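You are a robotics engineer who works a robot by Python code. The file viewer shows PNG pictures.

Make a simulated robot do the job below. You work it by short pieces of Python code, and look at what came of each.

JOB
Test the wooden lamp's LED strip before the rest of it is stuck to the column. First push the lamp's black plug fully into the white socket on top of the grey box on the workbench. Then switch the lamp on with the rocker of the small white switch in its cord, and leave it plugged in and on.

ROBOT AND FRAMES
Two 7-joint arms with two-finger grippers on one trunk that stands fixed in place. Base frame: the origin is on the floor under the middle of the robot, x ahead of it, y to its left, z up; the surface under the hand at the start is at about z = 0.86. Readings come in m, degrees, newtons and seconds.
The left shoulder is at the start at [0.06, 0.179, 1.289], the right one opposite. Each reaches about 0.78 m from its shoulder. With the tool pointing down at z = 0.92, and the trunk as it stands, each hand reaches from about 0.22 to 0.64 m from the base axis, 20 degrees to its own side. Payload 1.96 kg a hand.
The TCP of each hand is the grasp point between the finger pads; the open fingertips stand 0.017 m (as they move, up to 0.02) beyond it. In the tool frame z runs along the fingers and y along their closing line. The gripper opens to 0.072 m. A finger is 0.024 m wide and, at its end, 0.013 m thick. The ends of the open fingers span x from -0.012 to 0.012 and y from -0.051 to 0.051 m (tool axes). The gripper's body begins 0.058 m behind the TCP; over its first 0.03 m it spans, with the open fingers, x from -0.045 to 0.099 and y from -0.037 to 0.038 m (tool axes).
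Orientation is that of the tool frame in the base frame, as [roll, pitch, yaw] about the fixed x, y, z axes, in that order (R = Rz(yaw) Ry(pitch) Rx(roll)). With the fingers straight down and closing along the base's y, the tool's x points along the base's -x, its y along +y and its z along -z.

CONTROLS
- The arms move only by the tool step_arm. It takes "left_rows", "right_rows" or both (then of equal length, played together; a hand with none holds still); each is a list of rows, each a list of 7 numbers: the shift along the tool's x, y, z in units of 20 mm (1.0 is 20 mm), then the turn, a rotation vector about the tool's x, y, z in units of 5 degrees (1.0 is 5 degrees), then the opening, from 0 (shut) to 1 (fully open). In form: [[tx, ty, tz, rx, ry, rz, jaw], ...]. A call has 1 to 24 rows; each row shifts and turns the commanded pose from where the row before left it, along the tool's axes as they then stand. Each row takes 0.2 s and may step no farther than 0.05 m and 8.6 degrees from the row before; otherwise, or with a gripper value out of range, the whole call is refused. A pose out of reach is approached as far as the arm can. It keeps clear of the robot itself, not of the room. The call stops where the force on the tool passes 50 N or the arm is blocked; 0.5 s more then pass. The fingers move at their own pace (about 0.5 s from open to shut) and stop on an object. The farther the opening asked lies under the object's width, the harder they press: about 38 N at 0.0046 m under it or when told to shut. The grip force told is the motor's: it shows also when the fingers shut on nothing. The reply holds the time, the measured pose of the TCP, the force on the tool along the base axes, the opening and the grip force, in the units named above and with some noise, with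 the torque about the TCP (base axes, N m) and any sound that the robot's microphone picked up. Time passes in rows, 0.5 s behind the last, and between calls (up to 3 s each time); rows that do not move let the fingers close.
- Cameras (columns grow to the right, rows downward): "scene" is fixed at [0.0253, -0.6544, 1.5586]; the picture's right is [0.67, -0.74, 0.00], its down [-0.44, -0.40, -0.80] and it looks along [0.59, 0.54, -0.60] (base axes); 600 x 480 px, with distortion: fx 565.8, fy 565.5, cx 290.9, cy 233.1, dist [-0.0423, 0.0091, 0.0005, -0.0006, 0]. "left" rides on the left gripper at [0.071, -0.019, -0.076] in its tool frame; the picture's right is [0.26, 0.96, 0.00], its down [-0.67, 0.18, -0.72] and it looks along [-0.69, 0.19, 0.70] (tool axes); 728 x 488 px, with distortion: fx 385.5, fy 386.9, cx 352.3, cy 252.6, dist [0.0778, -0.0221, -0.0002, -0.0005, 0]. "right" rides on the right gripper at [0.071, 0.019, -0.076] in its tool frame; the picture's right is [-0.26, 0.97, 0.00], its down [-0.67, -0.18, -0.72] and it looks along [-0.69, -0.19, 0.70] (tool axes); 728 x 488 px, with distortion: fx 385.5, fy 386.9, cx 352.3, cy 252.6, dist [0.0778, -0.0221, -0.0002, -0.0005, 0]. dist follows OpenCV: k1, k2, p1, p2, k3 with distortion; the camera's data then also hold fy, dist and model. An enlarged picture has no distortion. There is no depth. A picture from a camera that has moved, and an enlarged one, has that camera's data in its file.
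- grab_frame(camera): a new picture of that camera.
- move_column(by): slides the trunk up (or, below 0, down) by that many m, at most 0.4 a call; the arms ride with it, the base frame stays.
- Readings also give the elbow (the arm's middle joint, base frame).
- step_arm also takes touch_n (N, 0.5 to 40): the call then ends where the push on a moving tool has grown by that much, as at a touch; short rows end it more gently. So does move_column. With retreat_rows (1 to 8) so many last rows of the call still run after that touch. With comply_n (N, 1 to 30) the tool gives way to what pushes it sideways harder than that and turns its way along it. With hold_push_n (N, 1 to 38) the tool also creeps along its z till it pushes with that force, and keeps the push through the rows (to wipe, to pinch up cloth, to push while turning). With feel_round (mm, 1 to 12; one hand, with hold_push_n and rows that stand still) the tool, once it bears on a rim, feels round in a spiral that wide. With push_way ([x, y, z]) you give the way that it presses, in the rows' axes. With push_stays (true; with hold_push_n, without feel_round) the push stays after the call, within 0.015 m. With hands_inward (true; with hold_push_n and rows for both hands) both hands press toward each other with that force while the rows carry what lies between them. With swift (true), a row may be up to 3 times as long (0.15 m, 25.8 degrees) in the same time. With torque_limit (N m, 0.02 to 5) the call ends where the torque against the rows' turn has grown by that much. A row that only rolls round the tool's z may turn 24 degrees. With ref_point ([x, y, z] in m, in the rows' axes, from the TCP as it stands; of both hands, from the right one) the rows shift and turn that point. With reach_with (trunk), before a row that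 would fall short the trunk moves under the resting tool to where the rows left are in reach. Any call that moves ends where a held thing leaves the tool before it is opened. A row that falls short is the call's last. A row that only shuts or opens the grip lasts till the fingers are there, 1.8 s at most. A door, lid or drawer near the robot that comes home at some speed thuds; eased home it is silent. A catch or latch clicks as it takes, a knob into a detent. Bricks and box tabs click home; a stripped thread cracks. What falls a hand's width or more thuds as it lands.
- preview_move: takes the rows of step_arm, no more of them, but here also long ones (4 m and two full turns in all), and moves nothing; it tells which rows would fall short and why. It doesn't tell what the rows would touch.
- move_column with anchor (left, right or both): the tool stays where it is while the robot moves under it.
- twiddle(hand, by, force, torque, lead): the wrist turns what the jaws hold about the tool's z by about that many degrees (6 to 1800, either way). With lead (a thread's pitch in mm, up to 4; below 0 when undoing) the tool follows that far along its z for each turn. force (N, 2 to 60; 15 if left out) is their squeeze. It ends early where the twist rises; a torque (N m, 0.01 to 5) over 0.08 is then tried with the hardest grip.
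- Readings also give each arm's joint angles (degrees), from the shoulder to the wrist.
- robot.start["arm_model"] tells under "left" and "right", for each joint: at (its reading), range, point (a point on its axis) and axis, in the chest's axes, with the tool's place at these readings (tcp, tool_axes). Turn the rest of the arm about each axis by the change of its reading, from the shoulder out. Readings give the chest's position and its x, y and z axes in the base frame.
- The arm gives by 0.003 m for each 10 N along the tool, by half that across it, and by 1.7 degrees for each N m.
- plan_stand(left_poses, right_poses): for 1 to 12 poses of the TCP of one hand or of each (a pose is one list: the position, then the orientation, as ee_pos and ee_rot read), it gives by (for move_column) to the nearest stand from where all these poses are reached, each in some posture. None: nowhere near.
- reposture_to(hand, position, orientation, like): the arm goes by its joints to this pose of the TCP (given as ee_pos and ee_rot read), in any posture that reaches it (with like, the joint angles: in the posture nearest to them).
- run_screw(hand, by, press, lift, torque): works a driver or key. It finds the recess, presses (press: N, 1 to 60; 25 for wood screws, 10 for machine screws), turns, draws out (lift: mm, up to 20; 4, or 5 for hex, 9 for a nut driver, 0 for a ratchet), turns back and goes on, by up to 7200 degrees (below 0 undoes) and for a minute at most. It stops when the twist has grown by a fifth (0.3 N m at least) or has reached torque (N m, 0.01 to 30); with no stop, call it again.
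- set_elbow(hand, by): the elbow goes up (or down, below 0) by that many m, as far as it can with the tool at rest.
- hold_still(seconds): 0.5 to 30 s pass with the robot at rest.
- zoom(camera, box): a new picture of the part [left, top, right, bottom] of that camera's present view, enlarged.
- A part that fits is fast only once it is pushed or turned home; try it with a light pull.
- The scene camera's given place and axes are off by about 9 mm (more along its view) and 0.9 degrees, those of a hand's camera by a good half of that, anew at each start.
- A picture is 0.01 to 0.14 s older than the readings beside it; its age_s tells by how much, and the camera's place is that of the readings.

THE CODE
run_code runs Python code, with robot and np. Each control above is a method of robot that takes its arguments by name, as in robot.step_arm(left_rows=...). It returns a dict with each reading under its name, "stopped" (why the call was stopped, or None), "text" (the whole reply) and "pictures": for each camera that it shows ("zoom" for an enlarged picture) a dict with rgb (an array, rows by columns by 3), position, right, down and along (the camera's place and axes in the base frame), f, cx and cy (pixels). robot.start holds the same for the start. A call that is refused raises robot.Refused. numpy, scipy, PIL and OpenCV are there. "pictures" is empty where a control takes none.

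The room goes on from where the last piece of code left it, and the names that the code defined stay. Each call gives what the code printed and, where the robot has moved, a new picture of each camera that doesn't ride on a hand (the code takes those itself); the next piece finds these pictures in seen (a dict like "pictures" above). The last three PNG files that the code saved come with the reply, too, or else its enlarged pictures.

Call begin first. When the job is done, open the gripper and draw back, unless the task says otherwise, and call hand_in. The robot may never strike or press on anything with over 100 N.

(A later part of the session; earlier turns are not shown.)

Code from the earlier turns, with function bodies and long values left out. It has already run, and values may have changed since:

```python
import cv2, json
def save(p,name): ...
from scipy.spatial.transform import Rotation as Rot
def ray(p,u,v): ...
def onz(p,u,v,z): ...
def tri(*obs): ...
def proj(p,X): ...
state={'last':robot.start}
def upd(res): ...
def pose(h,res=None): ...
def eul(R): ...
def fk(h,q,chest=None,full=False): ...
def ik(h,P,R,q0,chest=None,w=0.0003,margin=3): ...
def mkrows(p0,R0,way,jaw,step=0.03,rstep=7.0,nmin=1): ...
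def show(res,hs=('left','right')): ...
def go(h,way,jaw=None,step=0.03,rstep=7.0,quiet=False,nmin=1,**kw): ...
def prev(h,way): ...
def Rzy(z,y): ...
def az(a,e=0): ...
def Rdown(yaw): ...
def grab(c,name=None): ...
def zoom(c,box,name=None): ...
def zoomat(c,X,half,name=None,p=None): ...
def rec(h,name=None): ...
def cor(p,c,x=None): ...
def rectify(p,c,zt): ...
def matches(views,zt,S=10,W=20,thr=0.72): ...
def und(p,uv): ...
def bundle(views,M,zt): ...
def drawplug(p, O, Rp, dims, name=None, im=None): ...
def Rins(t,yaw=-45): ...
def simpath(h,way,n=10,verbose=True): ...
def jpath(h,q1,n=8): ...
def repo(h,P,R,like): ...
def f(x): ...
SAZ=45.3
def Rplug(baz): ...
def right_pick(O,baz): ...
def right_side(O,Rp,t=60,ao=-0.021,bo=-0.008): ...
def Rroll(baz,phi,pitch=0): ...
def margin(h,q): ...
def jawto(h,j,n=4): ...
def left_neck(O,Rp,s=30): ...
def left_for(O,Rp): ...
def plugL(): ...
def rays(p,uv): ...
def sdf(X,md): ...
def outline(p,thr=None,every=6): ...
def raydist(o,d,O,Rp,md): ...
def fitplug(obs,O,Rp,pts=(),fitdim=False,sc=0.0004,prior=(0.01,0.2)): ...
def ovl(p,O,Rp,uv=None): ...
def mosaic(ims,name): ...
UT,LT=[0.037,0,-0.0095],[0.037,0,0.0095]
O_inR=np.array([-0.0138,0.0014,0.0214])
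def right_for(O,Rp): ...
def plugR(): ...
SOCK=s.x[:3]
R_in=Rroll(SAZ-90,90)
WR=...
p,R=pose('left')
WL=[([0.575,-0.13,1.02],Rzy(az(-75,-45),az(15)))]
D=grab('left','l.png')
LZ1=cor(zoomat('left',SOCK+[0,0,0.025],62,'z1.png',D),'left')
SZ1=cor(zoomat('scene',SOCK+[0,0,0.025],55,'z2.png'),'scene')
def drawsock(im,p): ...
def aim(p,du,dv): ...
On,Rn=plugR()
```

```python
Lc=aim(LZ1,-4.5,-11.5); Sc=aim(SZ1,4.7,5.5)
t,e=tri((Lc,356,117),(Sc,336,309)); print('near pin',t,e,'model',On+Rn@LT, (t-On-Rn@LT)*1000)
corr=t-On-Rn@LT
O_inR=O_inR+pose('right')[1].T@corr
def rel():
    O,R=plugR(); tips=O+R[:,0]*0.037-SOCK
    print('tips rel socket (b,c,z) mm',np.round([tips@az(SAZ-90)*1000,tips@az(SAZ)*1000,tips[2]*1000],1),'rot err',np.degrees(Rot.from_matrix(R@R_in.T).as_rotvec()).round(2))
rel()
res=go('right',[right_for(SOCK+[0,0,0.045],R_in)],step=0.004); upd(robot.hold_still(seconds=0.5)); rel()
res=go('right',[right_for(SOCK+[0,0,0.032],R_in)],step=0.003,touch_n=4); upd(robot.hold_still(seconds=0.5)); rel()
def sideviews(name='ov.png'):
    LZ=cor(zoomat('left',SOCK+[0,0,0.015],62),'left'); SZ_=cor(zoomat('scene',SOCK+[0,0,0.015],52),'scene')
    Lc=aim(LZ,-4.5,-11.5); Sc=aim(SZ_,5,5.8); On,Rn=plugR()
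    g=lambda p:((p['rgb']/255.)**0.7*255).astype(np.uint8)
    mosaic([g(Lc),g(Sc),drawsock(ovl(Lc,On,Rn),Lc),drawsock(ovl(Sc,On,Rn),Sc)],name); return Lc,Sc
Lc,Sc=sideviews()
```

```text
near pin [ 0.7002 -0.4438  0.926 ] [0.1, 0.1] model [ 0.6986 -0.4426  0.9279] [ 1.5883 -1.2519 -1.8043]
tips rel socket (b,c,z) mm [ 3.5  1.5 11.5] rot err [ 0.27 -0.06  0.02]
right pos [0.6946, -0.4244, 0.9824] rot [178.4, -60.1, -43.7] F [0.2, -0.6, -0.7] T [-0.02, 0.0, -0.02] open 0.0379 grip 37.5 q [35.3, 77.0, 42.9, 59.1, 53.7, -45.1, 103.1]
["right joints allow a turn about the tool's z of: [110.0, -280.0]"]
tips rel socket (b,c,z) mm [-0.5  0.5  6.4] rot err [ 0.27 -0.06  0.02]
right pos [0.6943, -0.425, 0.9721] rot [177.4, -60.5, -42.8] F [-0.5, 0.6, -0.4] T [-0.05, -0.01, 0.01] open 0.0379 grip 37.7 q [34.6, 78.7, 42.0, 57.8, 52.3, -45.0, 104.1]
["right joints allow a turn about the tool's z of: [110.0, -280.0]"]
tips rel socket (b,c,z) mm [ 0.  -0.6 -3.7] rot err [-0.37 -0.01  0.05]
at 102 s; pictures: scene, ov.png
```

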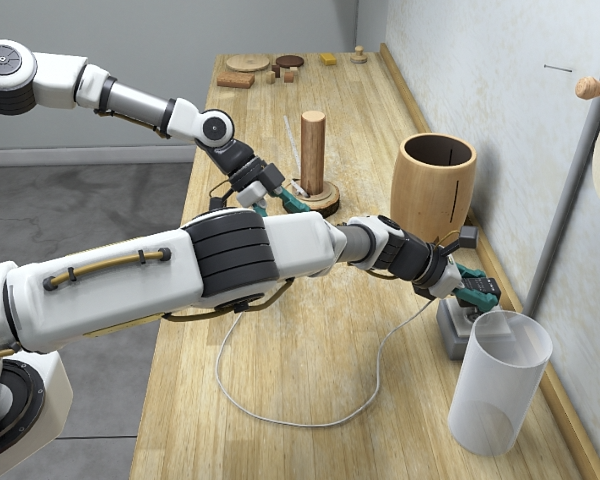

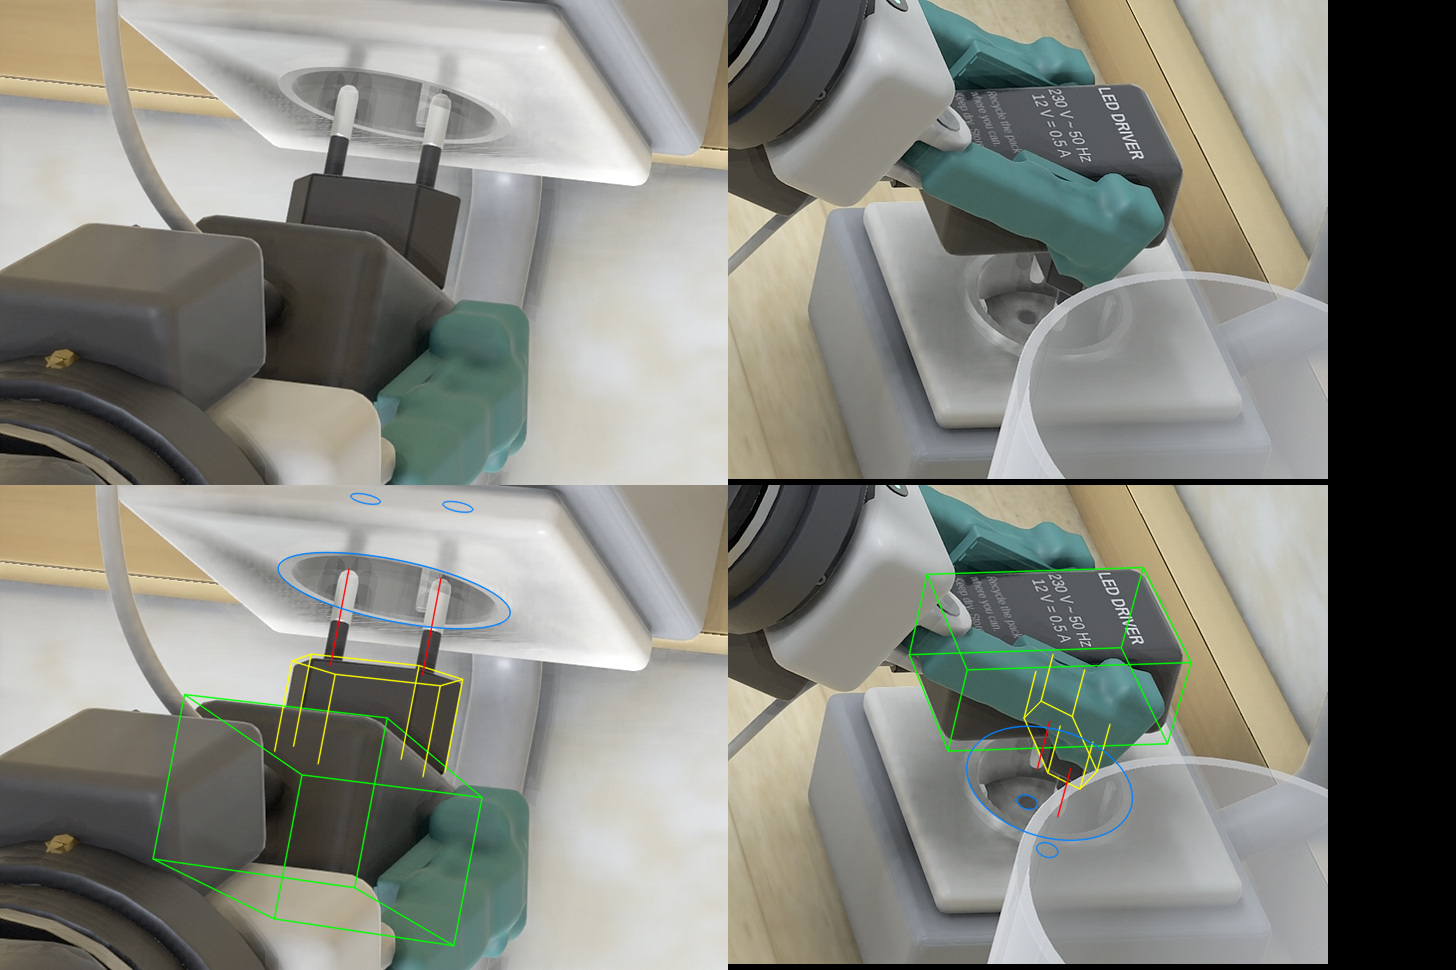

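```python
def push(dz,step=0.002,lat=(0,0),**kw):
    p,R=pose('right')
    res=go('right',[(p+[0,0,-dz]+az(SAZ-90)*lat[0]+az(SAZ)*lat[1],R)],step=step,**kw); rel(); return res
res=push(0.011,touch_n=5,lat=(0,0.0005))
if not res['stopped']: res=push(0.010,step=0.0012,touch_n=6)
res=upd(robot.hold_still(seconds=0.5)); show(res,('right',)); rel()
Lc,Sc=sideviews()
```

```text
right pos [0.6936, -0.4246, 0.9664] rot [177.5, -60.6, -43.1] F [2.2, 0.2, -3.0] T [0.04, -0.02, 0.01] open 0.0379 grip 37.8 q [34.4, 79.2, 41.8, 57.5, 51.7, -45.1, 104.9]
STOPPED stopped in row 5 (right hand): the force on the tool changed by as much as was asked; the commanded pose now lies on the row's line, as far along as the tool got
["right joints allow a turn about the tool's z of: [110.0, -290.0]", "stopped in row 5 (right hand): the force on the tool changed by as much as was asked; the commanded pose now lies on the row's line, as far along as the tool got"]
tips rel socket (b,c,z) mm [-0.6 -0.9 -9.5] rot err [-0.4  -0.12 -0.17]
right pos [0.6935, -0.425, 0.9667] rot [177.9, -60.4, -43.5] F [1.9, 0.9, -2.8] T [0.08, -0.03, 0.0] open 0.0379 grip 38.4 q [34.5, 79.1, 41.9, 57.5, 52.0, -44.9, 104.7]
tips rel socket (b,c,z) mm [-0.6 -1.1 -9.2] rot err [-0.12 -0.11 -0.22]
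at 104 s; pictures: scene, ov.png
```

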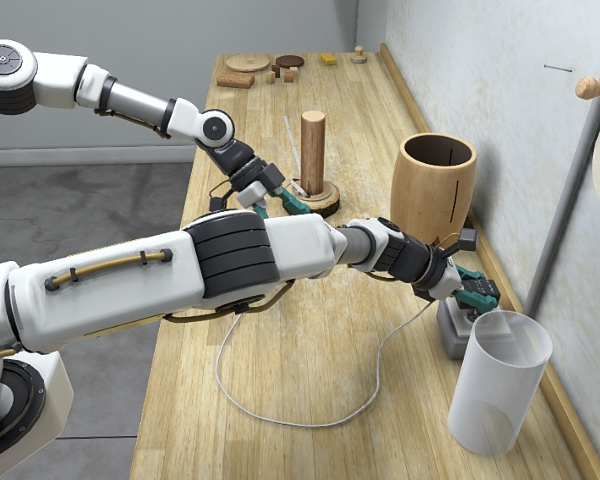

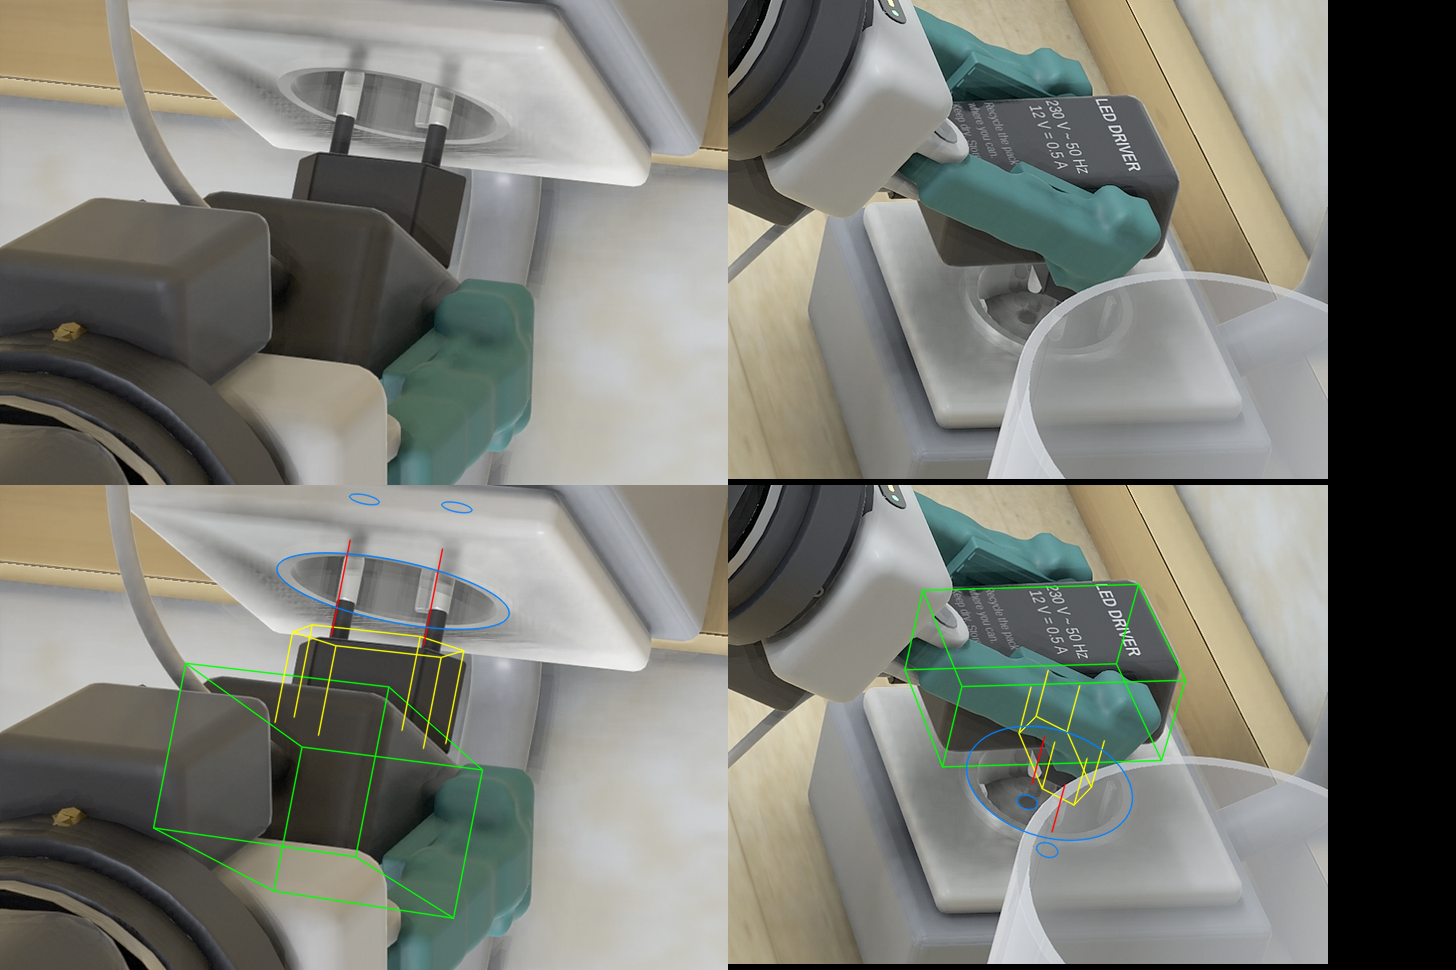

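```python
res=upd(robot.hold_still(seconds=2)); show(res); rel()
grab('right','r.png'); zoom('left',[130,30,480,330],'z1.png'); zoom('scene',[330,180,560,364],'z2.png')
```

```text
left pos [0.5755, -0.132, 1.0194] rot [-179.6, 44.9, 105.2] F [-0.4, -0.1, 0.4] T [-0.01, 0.02, 0.0] open 0.0721 grip 0.0 q [11.9, 70.5, 58.7, 72.5, -23.9, 31.7, -50.6]
right pos [0.6935, -0.425, 0.9669] rot [177.9, -60.5, -43.5] F [0.9, 1.4, -3.2] T [0.1, -0.05, -0.03] open 0.0379 grip 38.1 q [34.5, 79.1, 41.9, 57.5, 52.0, -44.9, 104.7]
tips rel socket (b,c,z) mm [-0.5 -1.1 -9. ] rot err [-0.19 -0.18 -0.22]
at 106 s; pictures: scene, r.png, z1.png, z2.png
```

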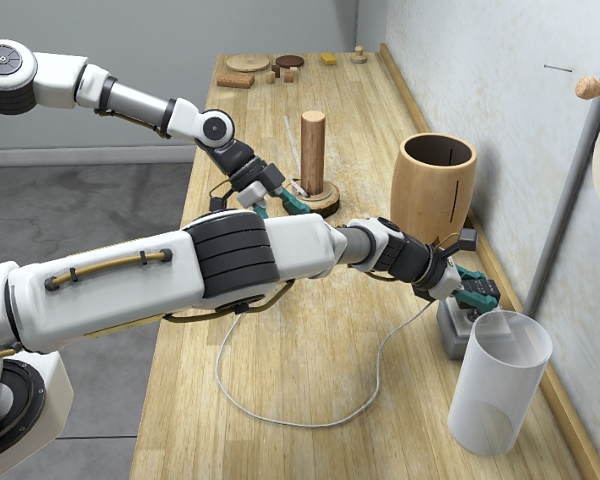

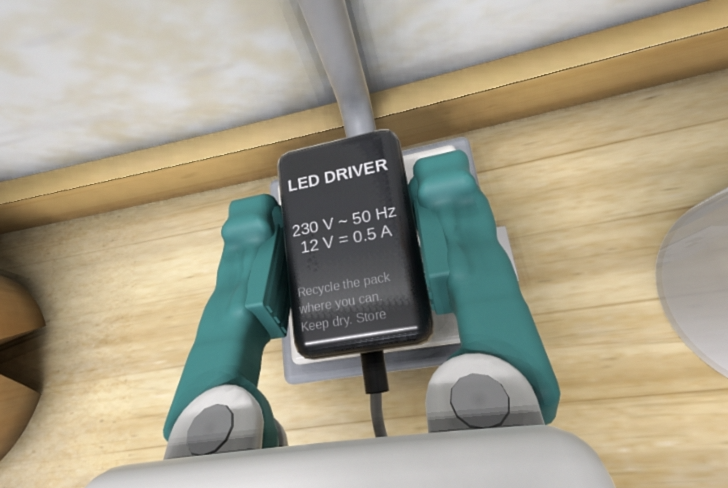

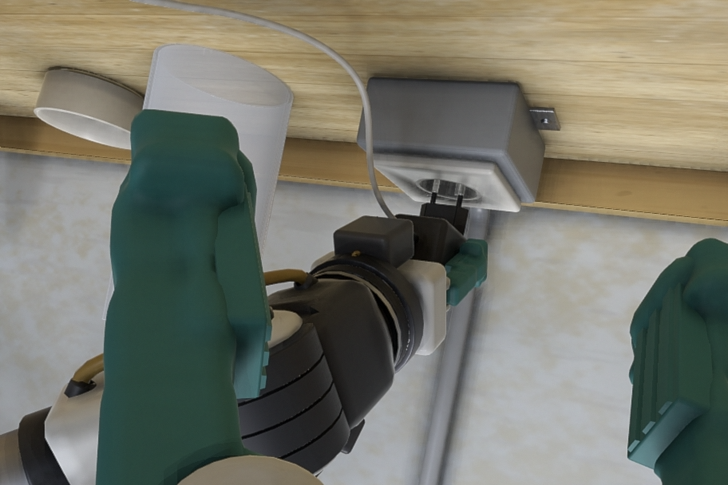

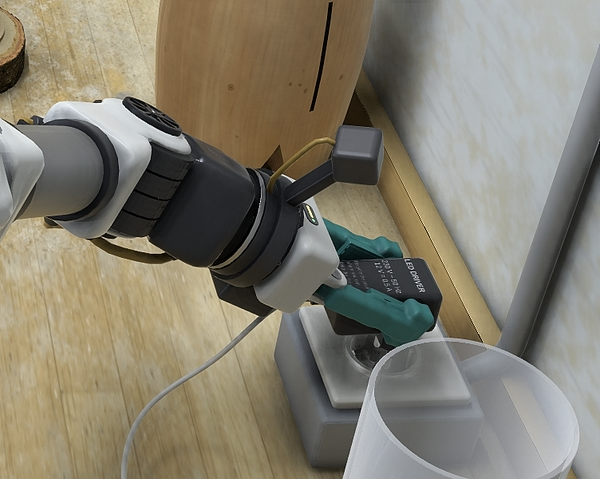

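```python
res=push(0.008,step=0.001,touch_n=8)
res=upd(robot.hold_still(seconds=0.5)); show(res,('right',)); rel()
Lc,Sc=sideviews()
```

```text
right pos [0.6939, -0.4252, 0.9635] rot [177.5, -61.0, -43.0] F [0.9, -1.3, 5.0] T [-0.12, -0.1, -0.07] open 0.0379 grip 37.9 q [34.1, 80.0, 41.5, 56.8, 50.9, -45.0, 105.7]
["right joints allow a turn about the tool's z of: [110.0, -290.0]"]
tips rel socket (b,c,z) mm [  0.5  -1.1 -12.3] rot err [-0.67 -0.41 -0.07]
right pos [0.6939, -0.4252, 0.9634] rot [177.4, -61.1, -43.1] F [1.3, -1.2, 4.6] T [-0.11, -0.12, -0.02] open 0.0379 grip 37.7 q [34.0, 80.0, 41.5, 56.8, 50.9, -45.0, 105.7]
tips rel socket (b,c,z) mm [  0.6  -1.2 -12.3] rot err [-0.78 -0.45 -0.25]
at 108 s; pictures: scene, ov.png
```

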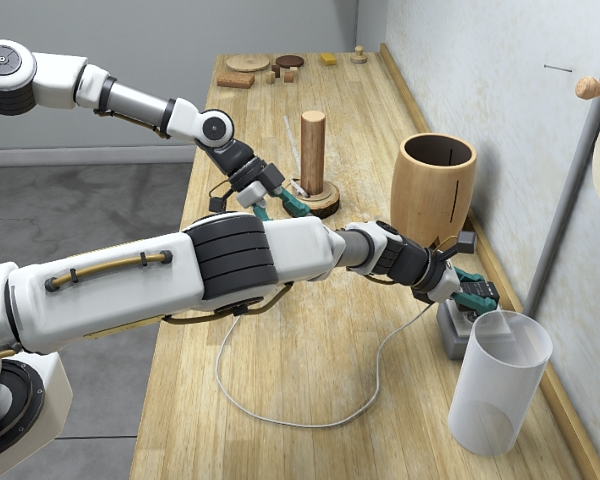

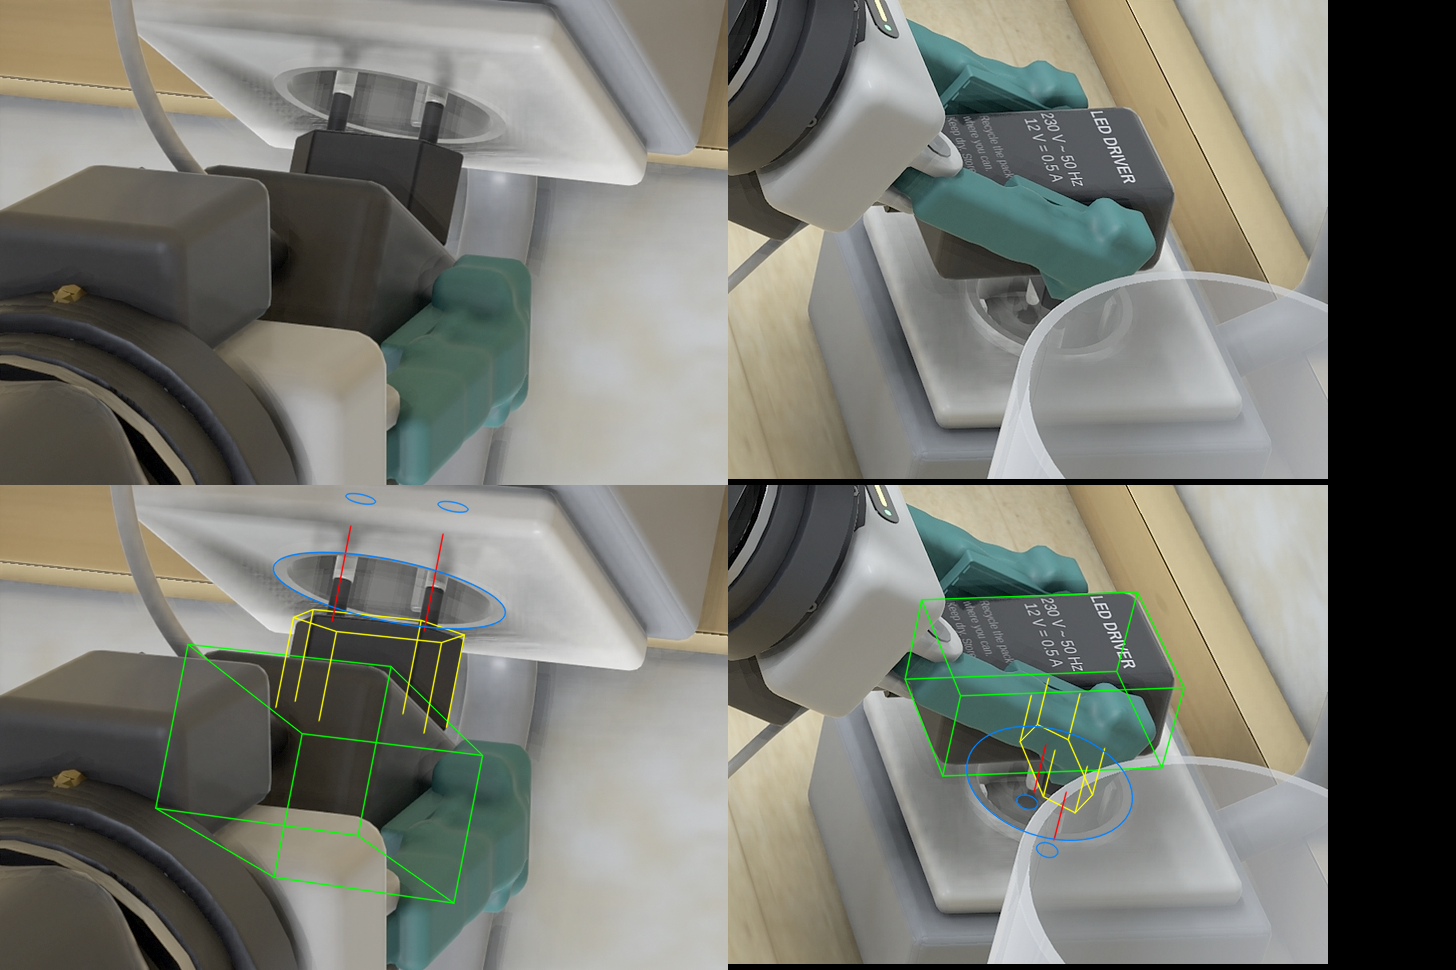

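```python
for i in range(3):
    res=push(0.004,step=0.001,touch_n=10)
    if res['right_wrist_force'][2]>18: break
Lc,Sc=sideviews(); grab('right','r.png')
```

```text
right pos [0.6945, -0.4247, 0.9606] rot [177.3, -61.2, -43.1] F [0.5, -0.6, 9.4] T [-0.1, -0.04, -0.03] open 0.0379 grip 38.0 q [33.7, 80.6, 41.4, 55.9, 50.9, -44.9, 105.5]
["right joints allow a turn about the tool's z of: [110.0, -290.0]"]
tips rel socket (b,c,z) mm [  0.8  -0.5 -15.1] rot err [-0.88 -0.49 -0.34]
right pos [0.6937, -0.4242, 0.956] rot [177.3, -61.2, -43.0] F [0.7, -2.2, 9.6] T [-0.14, -0.02, -0.05] open 0.0379 grip 38.0 q [33.4, 81.3, 41.2, 55.3, 50.5, -44.7, 105.9]
["right joints allow a turn about the tool's z of: [110.0, -290.0]"]
tips rel socket (b,c,z) mm [ -0.1  -0.6 -19.7] rot err [-0.88 -0.49 -0.24]
right pos [0.6934, -0.4247, 0.9536] rot [177.8, -61.1, -43.3] F [1.9, -1.2, 10.1] T [-0.12, -0.11, -0.03] open 0.0379 grip 37.8 q [33.4, 81.7, 41.1, 55.0, 50.1, -44.5, 106.4]
["right joints allow a turn about the tool's z of: [110.0, -290.0]"]
tips rel socket (b,c,z) mm [ -0.1  -0.9 -22.1] rot err [-0.63 -0.59 -0.11]
at 112 s; pictures: scene, ov.png, r.png
```

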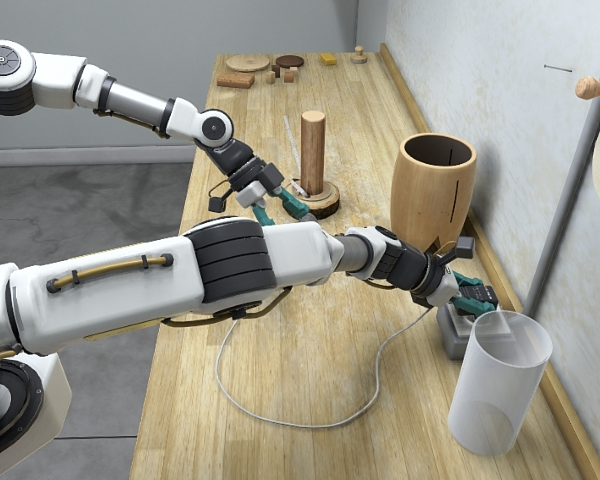

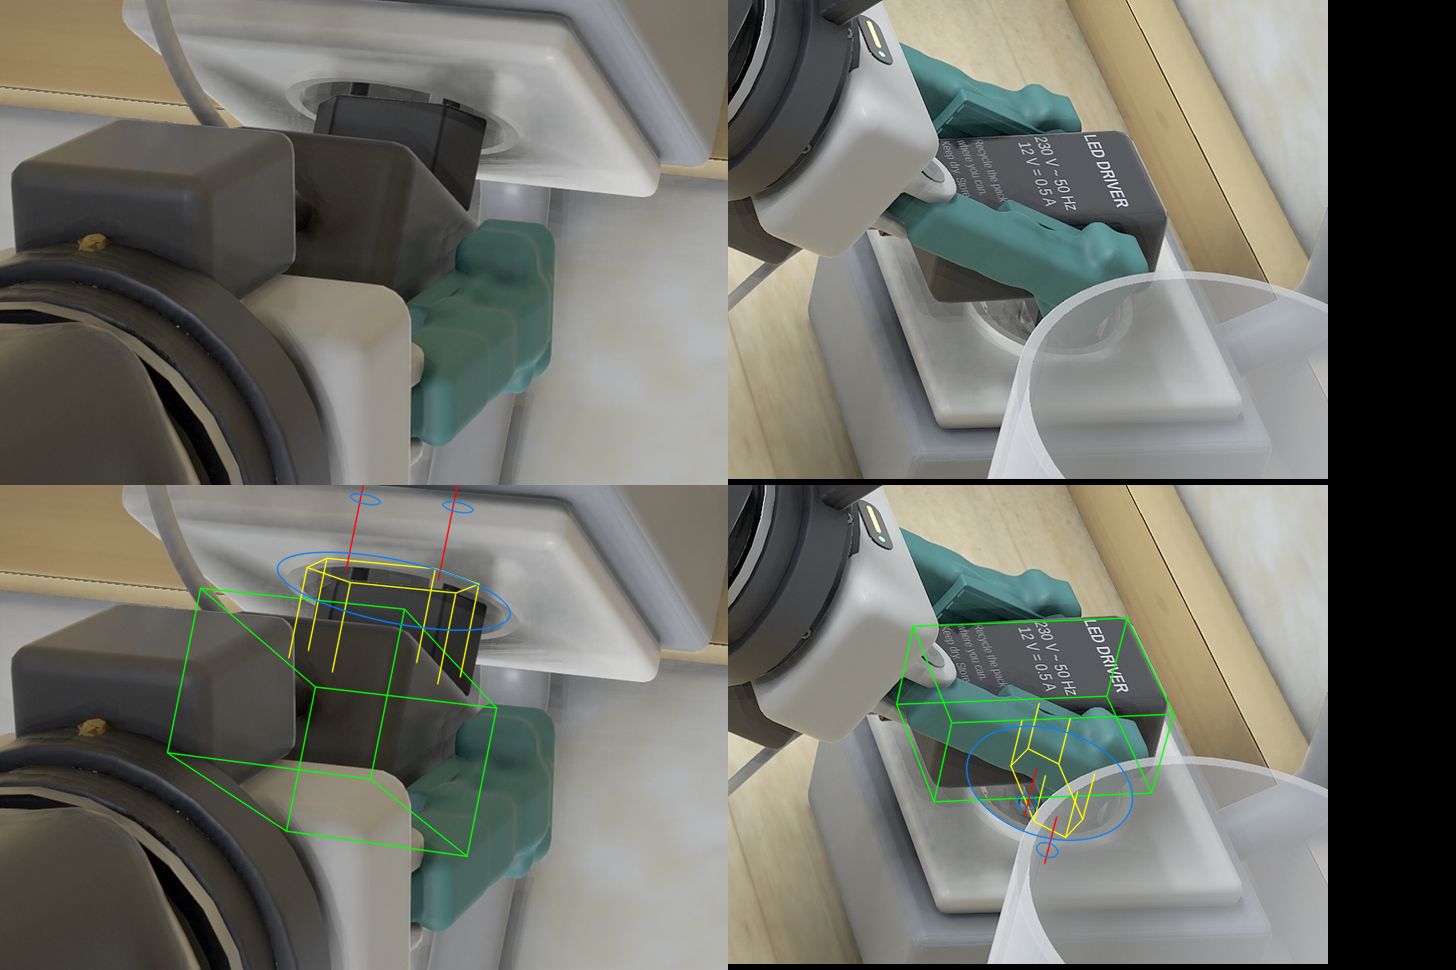

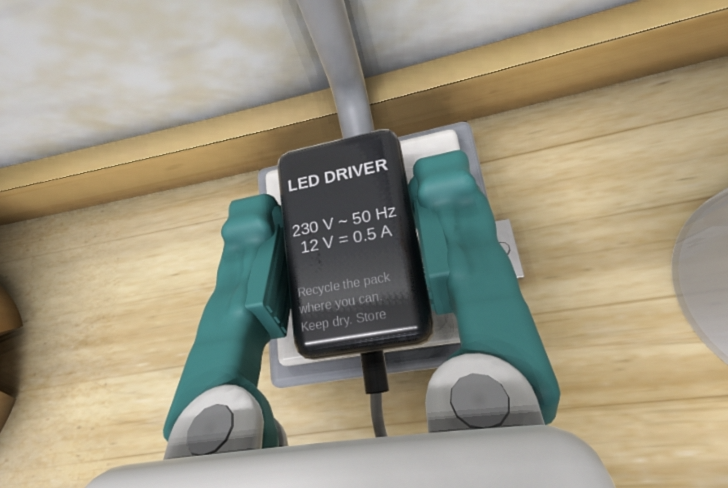

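```python
for i in range(7):
    res=push(0.004,step=0.001,touch_n=12)
    if res['right_wrist_force'][2]>22 or res['stopped']: break
Lc,Sc=sideviews(); grab('right','r.png')
```

```text
right pos [0.6933, -0.4244, 0.9508] rot [177.9, -61.2, -43.3] F [0.8, 0.7, 12.5] T [-0.08, -0.11, -0.01] open 0.0379 grip 37.9 q [33.2, 82.3, 41.0, 54.4, 49.8, -44.3, 106.6]
["right joints allow a turn about the tool's z of: [110.0, -290.0]"]
tips rel socket (b,c,z) mm [ -0.3  -0.7 -24.9] rot err [-0.67 -0.69 -0.02]
right pos [0.6934, -0.4253, 0.9462] rot [177.8, -61.1, -43.4] F [2.3, -0.7, 11.9] T [-0.03, -0.08, -0.04] open 0.0379 grip 37.9 q [33.0, 83.0, 40.7, 53.8, 49.5, -44.0, 106.9]
["right joints allow a turn about the tool's z of: [100.0, -290.0]"]
tips rel socket (b,c,z) mm [  0.3  -1.4 -29.5] rot err [-0.63 -0.59 -0.21]
right pos [0.6944, -0.4252, 0.9429] rot [177.5, -61.2, -43.3] F [-0.6, -0.8, 15.3] T [-0.1, -0.04, -0.05] open 0.0379 grip 37.9 q [32.6, 83.6, 40.6, 52.9, 49.4, -44.0, 106.7]
["right joints allow a turn about the tool's z of: [100.0, -290.0]"]
tips rel socket (b,c,z) mm [  1.   -0.8 -32.8] rot err [-0.81 -0.56 -0.37]
right pos [0.6948, -0.4249, 0.9393] rot [177.6, -61.3, -43.3] F [2.1, 0.4, 14.8] T [-0.06, -0.11, 0.0] open 0.0379 grip 37.8 q [32.5, 84.2, 40.5, 52.4, 49.0, -43.8, 107.1]
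["right joints allow a turn about the tool's z of: [100.0, -290.0]", 'heard: snap']
tips rel socket (b,c,z) mm [  1.2  -0.2 -36.4] rot err [-0.84 -0.66 -0.28]
right pos [0.6937, -0.4259, 0.9387] rot [177.7, -61.5, -43.3] F [2.9, -1.5, 21.5] T [0.01, -0.14, -0.02] open 0.0379 grip 37.8 q [32.3, 84.7, 40.4, 51.7, 48.7, -43.4, 107.3]
["right joints allow a turn about the tool's z of: [100.0, -290.0]"]
tips rel socket (b,c,z) mm [  1.4  -1.6 -36.9] rot err [-0.94 -0.84 -0.19]
right pos [0.6938, -0.426, 0.9383] rot [177.8, -61.8, -43.4] F [4.1, -2.4, 27.9] T [-0.13, -0.22, 0.03] open 0.0379 grip 37.2 q [32.1, 85.1, 40.2, 51.1, 48.2, -43.3, 107.7]
["right joints allow a turn about the tool's z of: [100.0, -290.0]"]
tips rel socket (b,c,z) mm [  1.8  -1.6 -37.2] rot err [-1.11 -1.09 -0.21]
at 120 s; pictures: scene, ov.png, r.png
```

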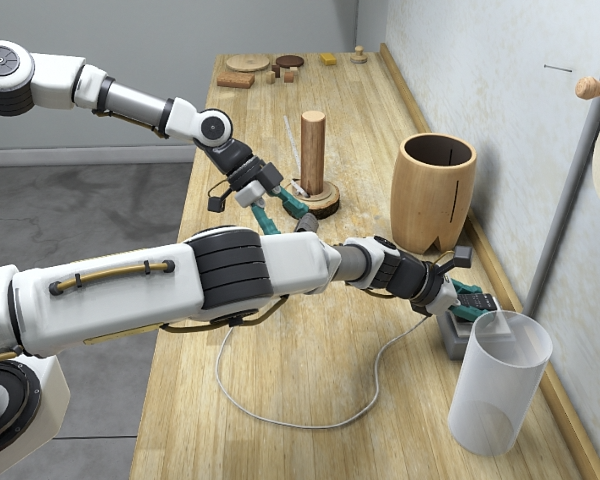

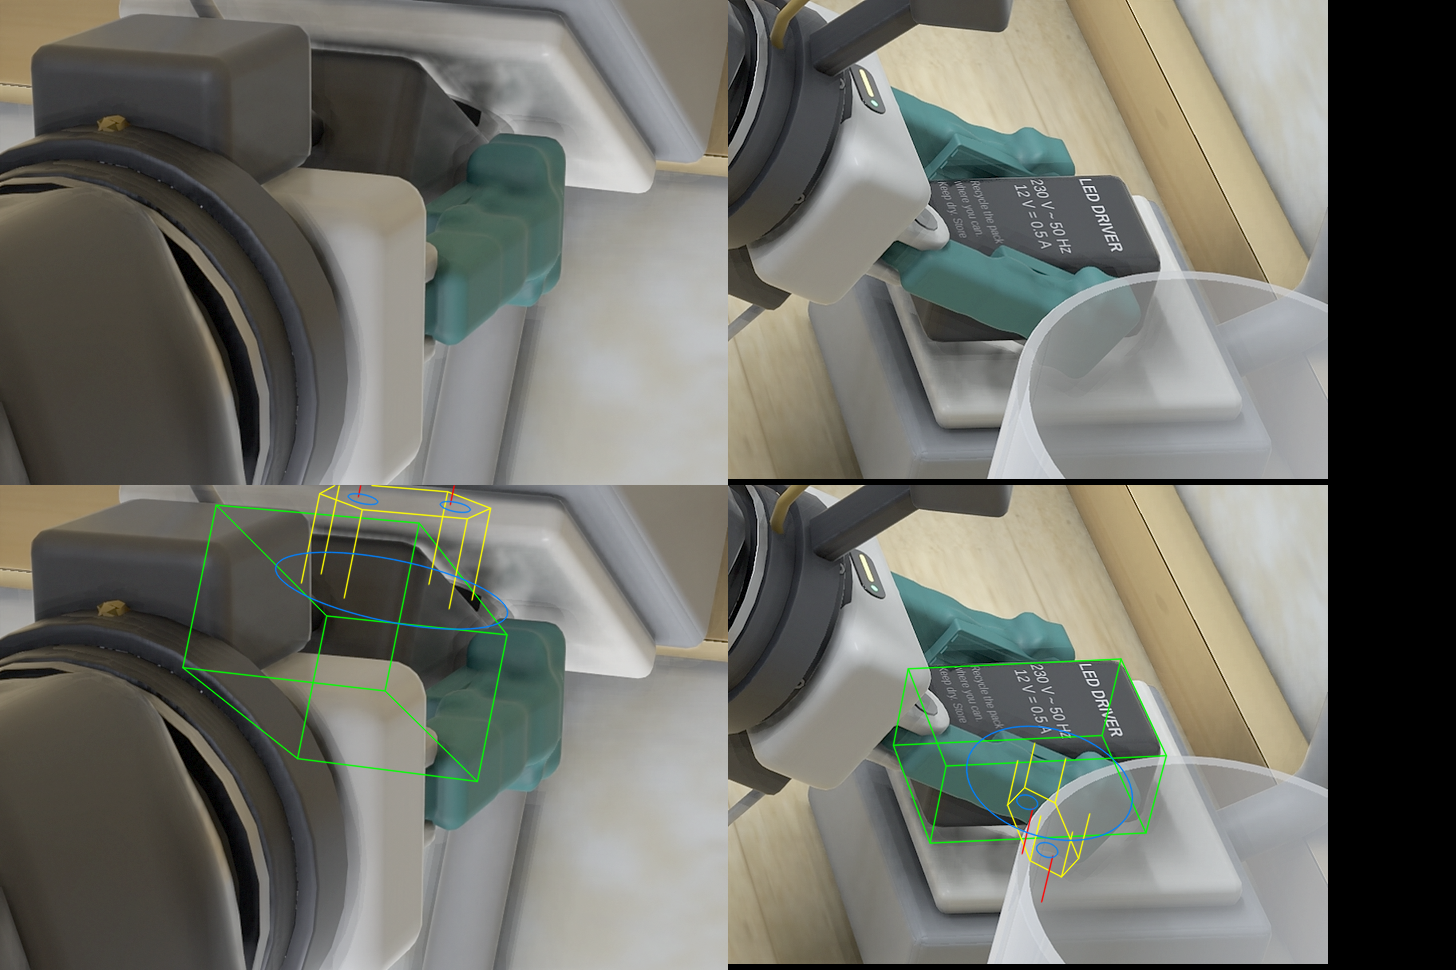

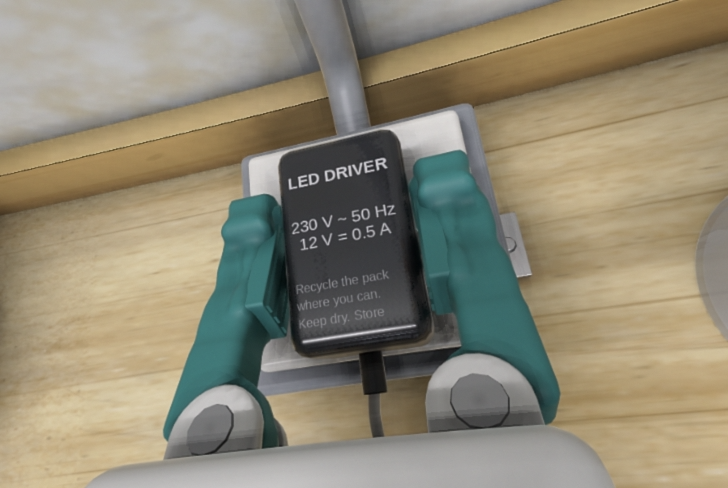

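```python
for i in range(6):
    fz=state['last']['right_wrist_force'][2]
    if fz<6: break
    res=push(-min(0.005,(fz-3)*0.0004),step=0.002)
res=jawto('right',0.85,4)
p,R=pose('right')
res=go('right',[(p-R[:,2]*0.03+[0,0,0.012],R),(p-R[:,2]*0.06+[0,0,0.05],R)],step=0.008,touch_n=6)
upd(robot.hold_still(seconds=0.5))
grab('right','r.png')
LZ=cor(zoomat('left',SOCK+[0,0,0.01],62,'z1.png'),'left'); SZ_=cor(zoomat('scene',SOCK+[0,0,0.01],52,'z2.png'),'scene')
```

```text
right pos [0.6938, -0.426, 0.9383] rot [177.8, -61.9, -43.4] F [1.7, -1.2, 18.8] T [-0.24, -0.35, 0.07] open 0.0379 grip 38.1 q [32.3, 84.5, 40.2, 52.1, 47.9, -43.7, 108.2]
["right joints allow a turn about the tool's z of: [100.0, -290.0]"]
tips rel socket (b,c,z) mm [  1.9  -1.6 -37.2] rot err [-1.18 -1.17 -0.21]
right pos [0.6939, -0.426, 0.9384] rot [177.9, -61.4, -43.6] F [1.3, -0.4, 8.4] T [-0.14, -0.29, -0.09] open 0.0379 grip 37.6 q [32.6, 84.0, 40.4, 52.9, 48.5, -43.8, 107.9]
["right joints allow a turn about the tool's z of: [100.0, -290.0]"]
tips rel socket (b,c,z) mm [  1.5  -1.5 -37.3] rot err [-0.81 -0.84 -0.32]
right pos [0.6939, -0.426, 0.9384] rot [177.8, -61.1, -43.5] F [0.5, -0.6, 3.8] T [-0.06, -0.24, -0.05] open 0.0379 grip 38.1 q [32.6, 84.0, 40.4, 52.8, 48.8, -43.8, 107.6]
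["right joints allow a turn about the tool's z of: [100.0, -290.0]"]
tips rel socket (b,c,z) mm [  1.1  -1.5 -37.3] rot err [-0.63 -0.58 -0.31]
right pos [0.6944, -0.4269, 0.9381] rot [177.7, -61.1, -43.5] F [0.2, 0.2, -0.7] T [-0.01, 0.02, 0.0] open 0.0616 grip 0.1 q [32.6, 84.0, 40.5, 52.7, 49.1, -43.7, 107.2]
["right joints allow a turn about the tool's z of: [100.0, -290.0]"]
right pos [0.6572, -0.3875, 1.0156] rot [177.8, -60.5, -43.6] F [-0.2, -0.3, 0.4] T [0.0, 0.01, 0.03] open 0.0616 grip 0.1 q [39.6, 65.7, 44.8, 79.2, 52.6, -52.9, 111.1]
["right joints allow a turn about the tool's z of: [110.0, -300.0]"]
at 129 s; pictures: scene, r.png, z1.png, z2.png
```

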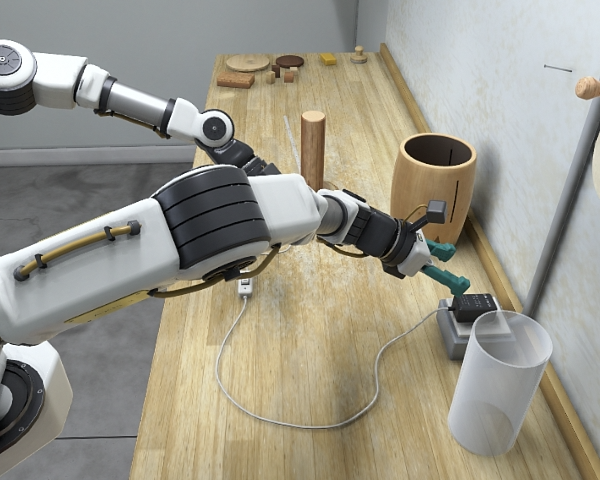

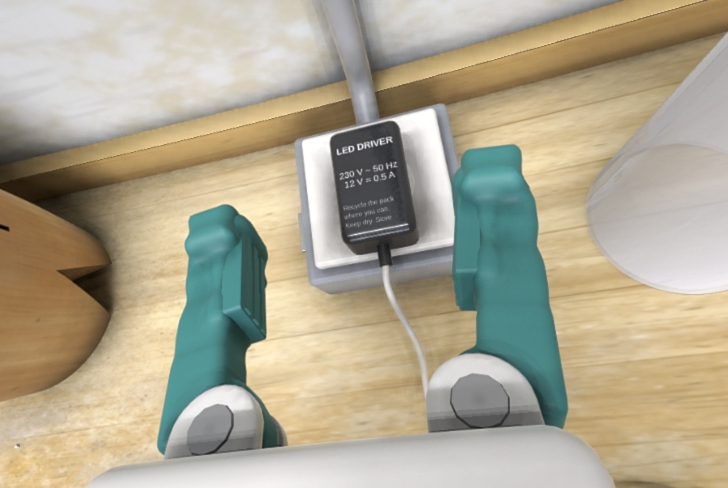

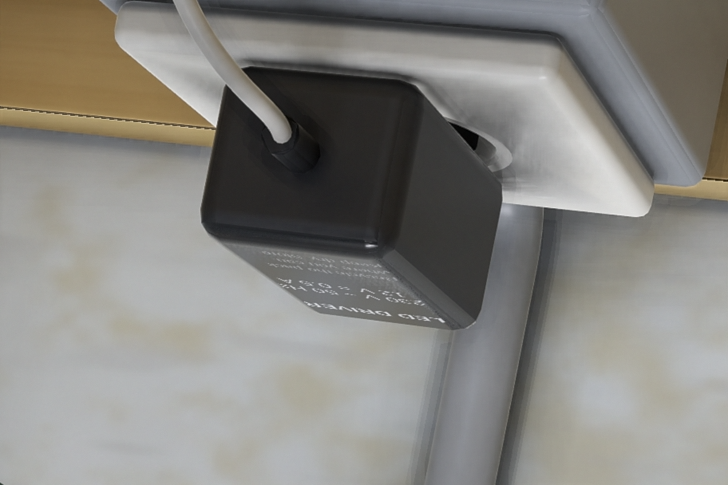

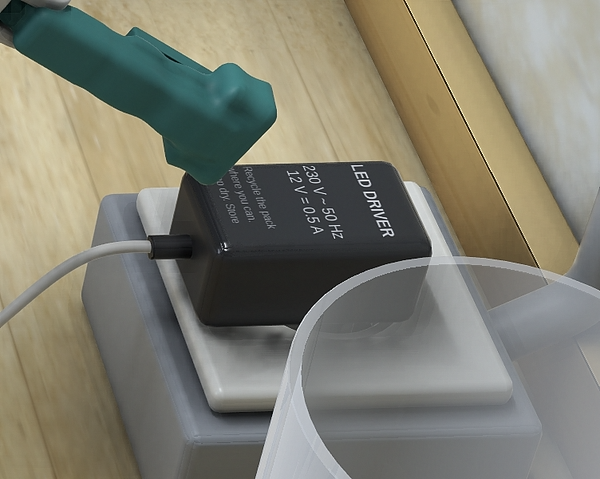

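```python
# aim both views on the plate/rim, then fit the body
oL=np.array([(226,84),(245,68),(330,73),(405,80),(435,108),(480,160),(501,183),(497,230),(486,290),(474,322),(460,329),(400,325),(322,314),(260,275),(206,229),(201,215),(212,150)],float)
oS=np.array([(245,164),(320,162),(380,161),(395,168),(415,212),(431,245),(290,325),(240,326),(203,323),(185,290),(170,240),(172,215),(165,235),(165,259)],float)
print(proj(LZ,[SOCK+az(SAZ-90)*b*0.04+az(SAZ)*c*0.04 for b,c in[(1,1),(-1,-1),(-1,1)]]))
print(proj(SZ_,[SOCK+az(SAZ-90)*b*0.04+az(SAZ)*c*0.04 for b,c in[(1,1),(-1,-1),(-1,1),(1,-1)]]))
th=np.linspace(0,2*np.pi,360); uv=proj(LZ,SOCK+0.0227*np.stack([np.cos(th),np.sin(th),0*th],1)); k=uv[:,0].argmax(); print('rim right extreme',uv[k])
Lc=aim(LZ,512.5-uv[k,0],156-uv[k,1]); Sc=aim(SZ_,5,5.8)
Of,Rf,_=fitplug([(Lc,oL),(Sc,oS)],SOCK+[0,0,0.0005],R_in,prior=(0.005,0.05),sc=0.001)
print('body face over rim mm',(Of-SOCK)*1000)
mosaic([drawsock(ovl(Lc,Of,Rf,oL),Lc),drawsock(ovl(Sc,Of,Rf,oS),Sc)],'ov.png')
```

```text
[[637.859  223.4063]
 [119.2594  53.4276]
 [541.0265  92.1149]]
[[408.0217 176.0841]
 [215.9612 384.264 ]
 [140.0279 183.8275]
 [503.298  375.3881]]
rim right extreme [509.7163 163.819 ]
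shift(plug axes) mm [-1.4493  0.4595  0.9598] rot [ 0.7076 -0.2237  1.019 ] inl 0.69 md [0.0299 0.0404 0.02   0.0388 0.0041] pt err []
body face over rim mm [-0.3485 -1.0055  1.9493]
at 129 s; pictures: ov.png
```

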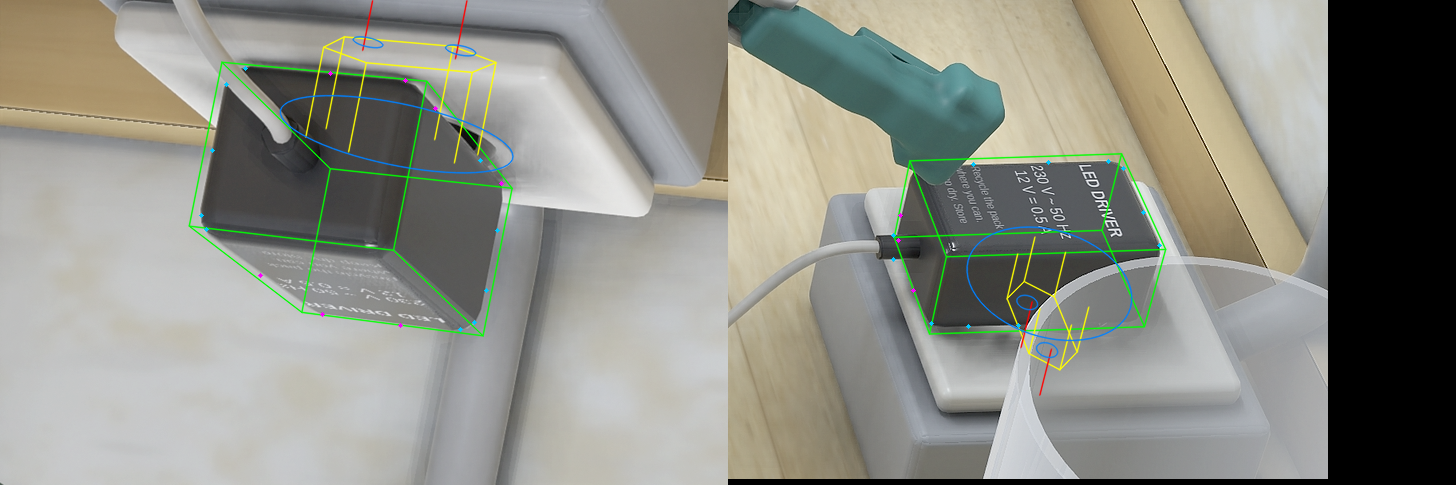

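```python
before=zoom('scene',[425,270,525,350])
Rq=Rins(55,SAZ-90); Pq=SOCK-az(SAZ-90)*0.008+[0,0,0.031+0.020]
res=go('right',[(Pq+[0,0,0.03],Rq)],jaw=0.0,step=0.012)
res=go('right',[(Pq+[0,0,0.008],Rq)],step=0.008)
grab('right','r.png')
res=go('right',[(Pq+[0,0,-0.006],Rq)],step=0.002,touch_n=5)
for i in range(6):
    res=push(0.004,step=0.001,touch_n=12)
    if res['right_wrist_force'][2]>26: break
during=zoom('scene',[425,270,525,350],'z1.png')
p,R=pose('right'); res=go('right',[(p+[0,0,0.06],R)],step=0.008)
after=zoom('scene',[425,270,525,350])
mosaic([before['rgb'],after['rgb']],'ov.png')
g=lambda p:cv2.cvtColor(p['rgb'],cv2.COLOR_RGB2GRAY).astype(np.float32)
c=cv2.matchTemplate(g(after)[170:270,290:440],g(before)[185:255,305:425],cv2.TM_CCOEFF_NORMED); print(cv2.minMaxLoc(c))
```

```text
right pos [0.6986, -0.4304, 0.996] rot [179.8, -55.1, -44.4] F [-0.9, 1.0, 1.1] T [0.05, 0.01, 0.01] open 0.0 grip 34.4 q [36.2, 76.6, 45.8, 55.1, 64.8, -43.0, 90.5]
["right joints allow a turn about the tool's z of: [90.0, -260.0]"]
right pos [0.6979, -0.4314, 0.9742] rot [179.8, -55.1, -44.4] F [-0.5, 0.2, 1.1] T [0.01, 0.0, 0.03] open 0.0 grip 33.7 q [35.2, 79.3, 44.6, 53.5, 62.6, -42.0, 92.8]
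["right joints allow a turn about the tool's z of: [120.0, -270.0]"]
right pos [0.696, -0.429, 0.9637] rot [179.8, -55.2, -44.5] F [0.2, -0.9, 1.5] T [0.0, 0.03, -0.02] open 0.0 grip 33.2 q [34.6, 80.7, 44.0, 52.4, 61.7, -41.6, 93.8]
STOPPED stopped in row 8 (right hand): the force on the tool changed by as much as was asked; the commanded pose now lies on the row's line, as far along as the tool got
["right joints allow a turn about the tool's z of: [120.0, -270.0]", "stopped in row 8 (right hand): the force on the tool changed by as much as was asked; the commanded pose now lies on the row's line, as far along as the tool got"]
right pos [0.6959, -0.4289, 0.9634] rot [-180.0, -55.0, -45.1] F [2.0, -1.3, 8.5] T [-0.02, -0.09, 0.03] open 0.0 grip 32.8 q [34.4, 80.9, 44.1, 51.9, 61.9, -41.8, 93.8]
["right joints allow a turn about the tool's z of: [120.0, -270.0]"]
tips rel socket (b,c,z) mm [ -2.   -0.9 -13.6] rot err [ 4.45  2.98 -0.04]
right pos [0.6958, -0.4288, 0.9633] rot [179.9, -55.5, -45.1] F [0.8, -2.1, 16.3] T [-0.09, -0.08, 0.0] open 0.0 grip 32.4 q [34.0, 81.4, 43.9, 51.1, 61.7, -41.8, 93.9]
["right joints allow a turn about the tool's z of: [110.0, -270.0]"]
tips rel socket (b,c,z) mm [ -1.6  -1.  -13.6] rot err [ 4.06  2.66 -0.12]
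right pos [0.6973, -0.4293, 0.9619] rot [179.9, -55.8, -45.1] F [1.1, -3.0, 24.6] T [-0.15, -0.13, -0.04] open 0.0 grip 33.0 q [33.7, 81.8, 43.8, 50.5, 61.2, -41.7, 94.3]
["right joints allow a turn about the tool's z of: [110.0, -270.0]"]
tips rel socket (b,c,z) mm [  0.2  -0.3 -14.9] rot err [ 3.85  2.45 -0.12]
right pos [0.6972, -0.4292, 0.9618] rot [179.9, -56.1, -45.1] F [1.9, -3.4, 32.0] T [-0.21, -0.17, 0.01] open 0.0 grip 33.1 q [33.5, 82.1, 43.6, 50.1, 60.9, -41.6, 94.5]
["right joints allow a turn about the tool's z of: [110.0, -270.0]"]
tips rel socket (b,c,z) mm [  0.4  -0.3 -15. ] rot err [ 3.63  2.24 -0.12]
right pos [0.6976, -0.4306, 1.007] rot [179.8, -54.7, -45.0] F [-0.2, 0.5, -0.1] T [0.02, -0.01, -0.01] open 0.0 grip 34.7 q [36.3, 75.4, 46.5, 55.4, 66.4, -44.0, 89.2]
["right joints allow a turn about the tool's z of: [90.0, -260.0]"]
(0.005955975037068129, 0.9587138295173645, (9, 30), (15, 15))
at 141 s; pictures: scene, r.png, z1.png, ov.png
```

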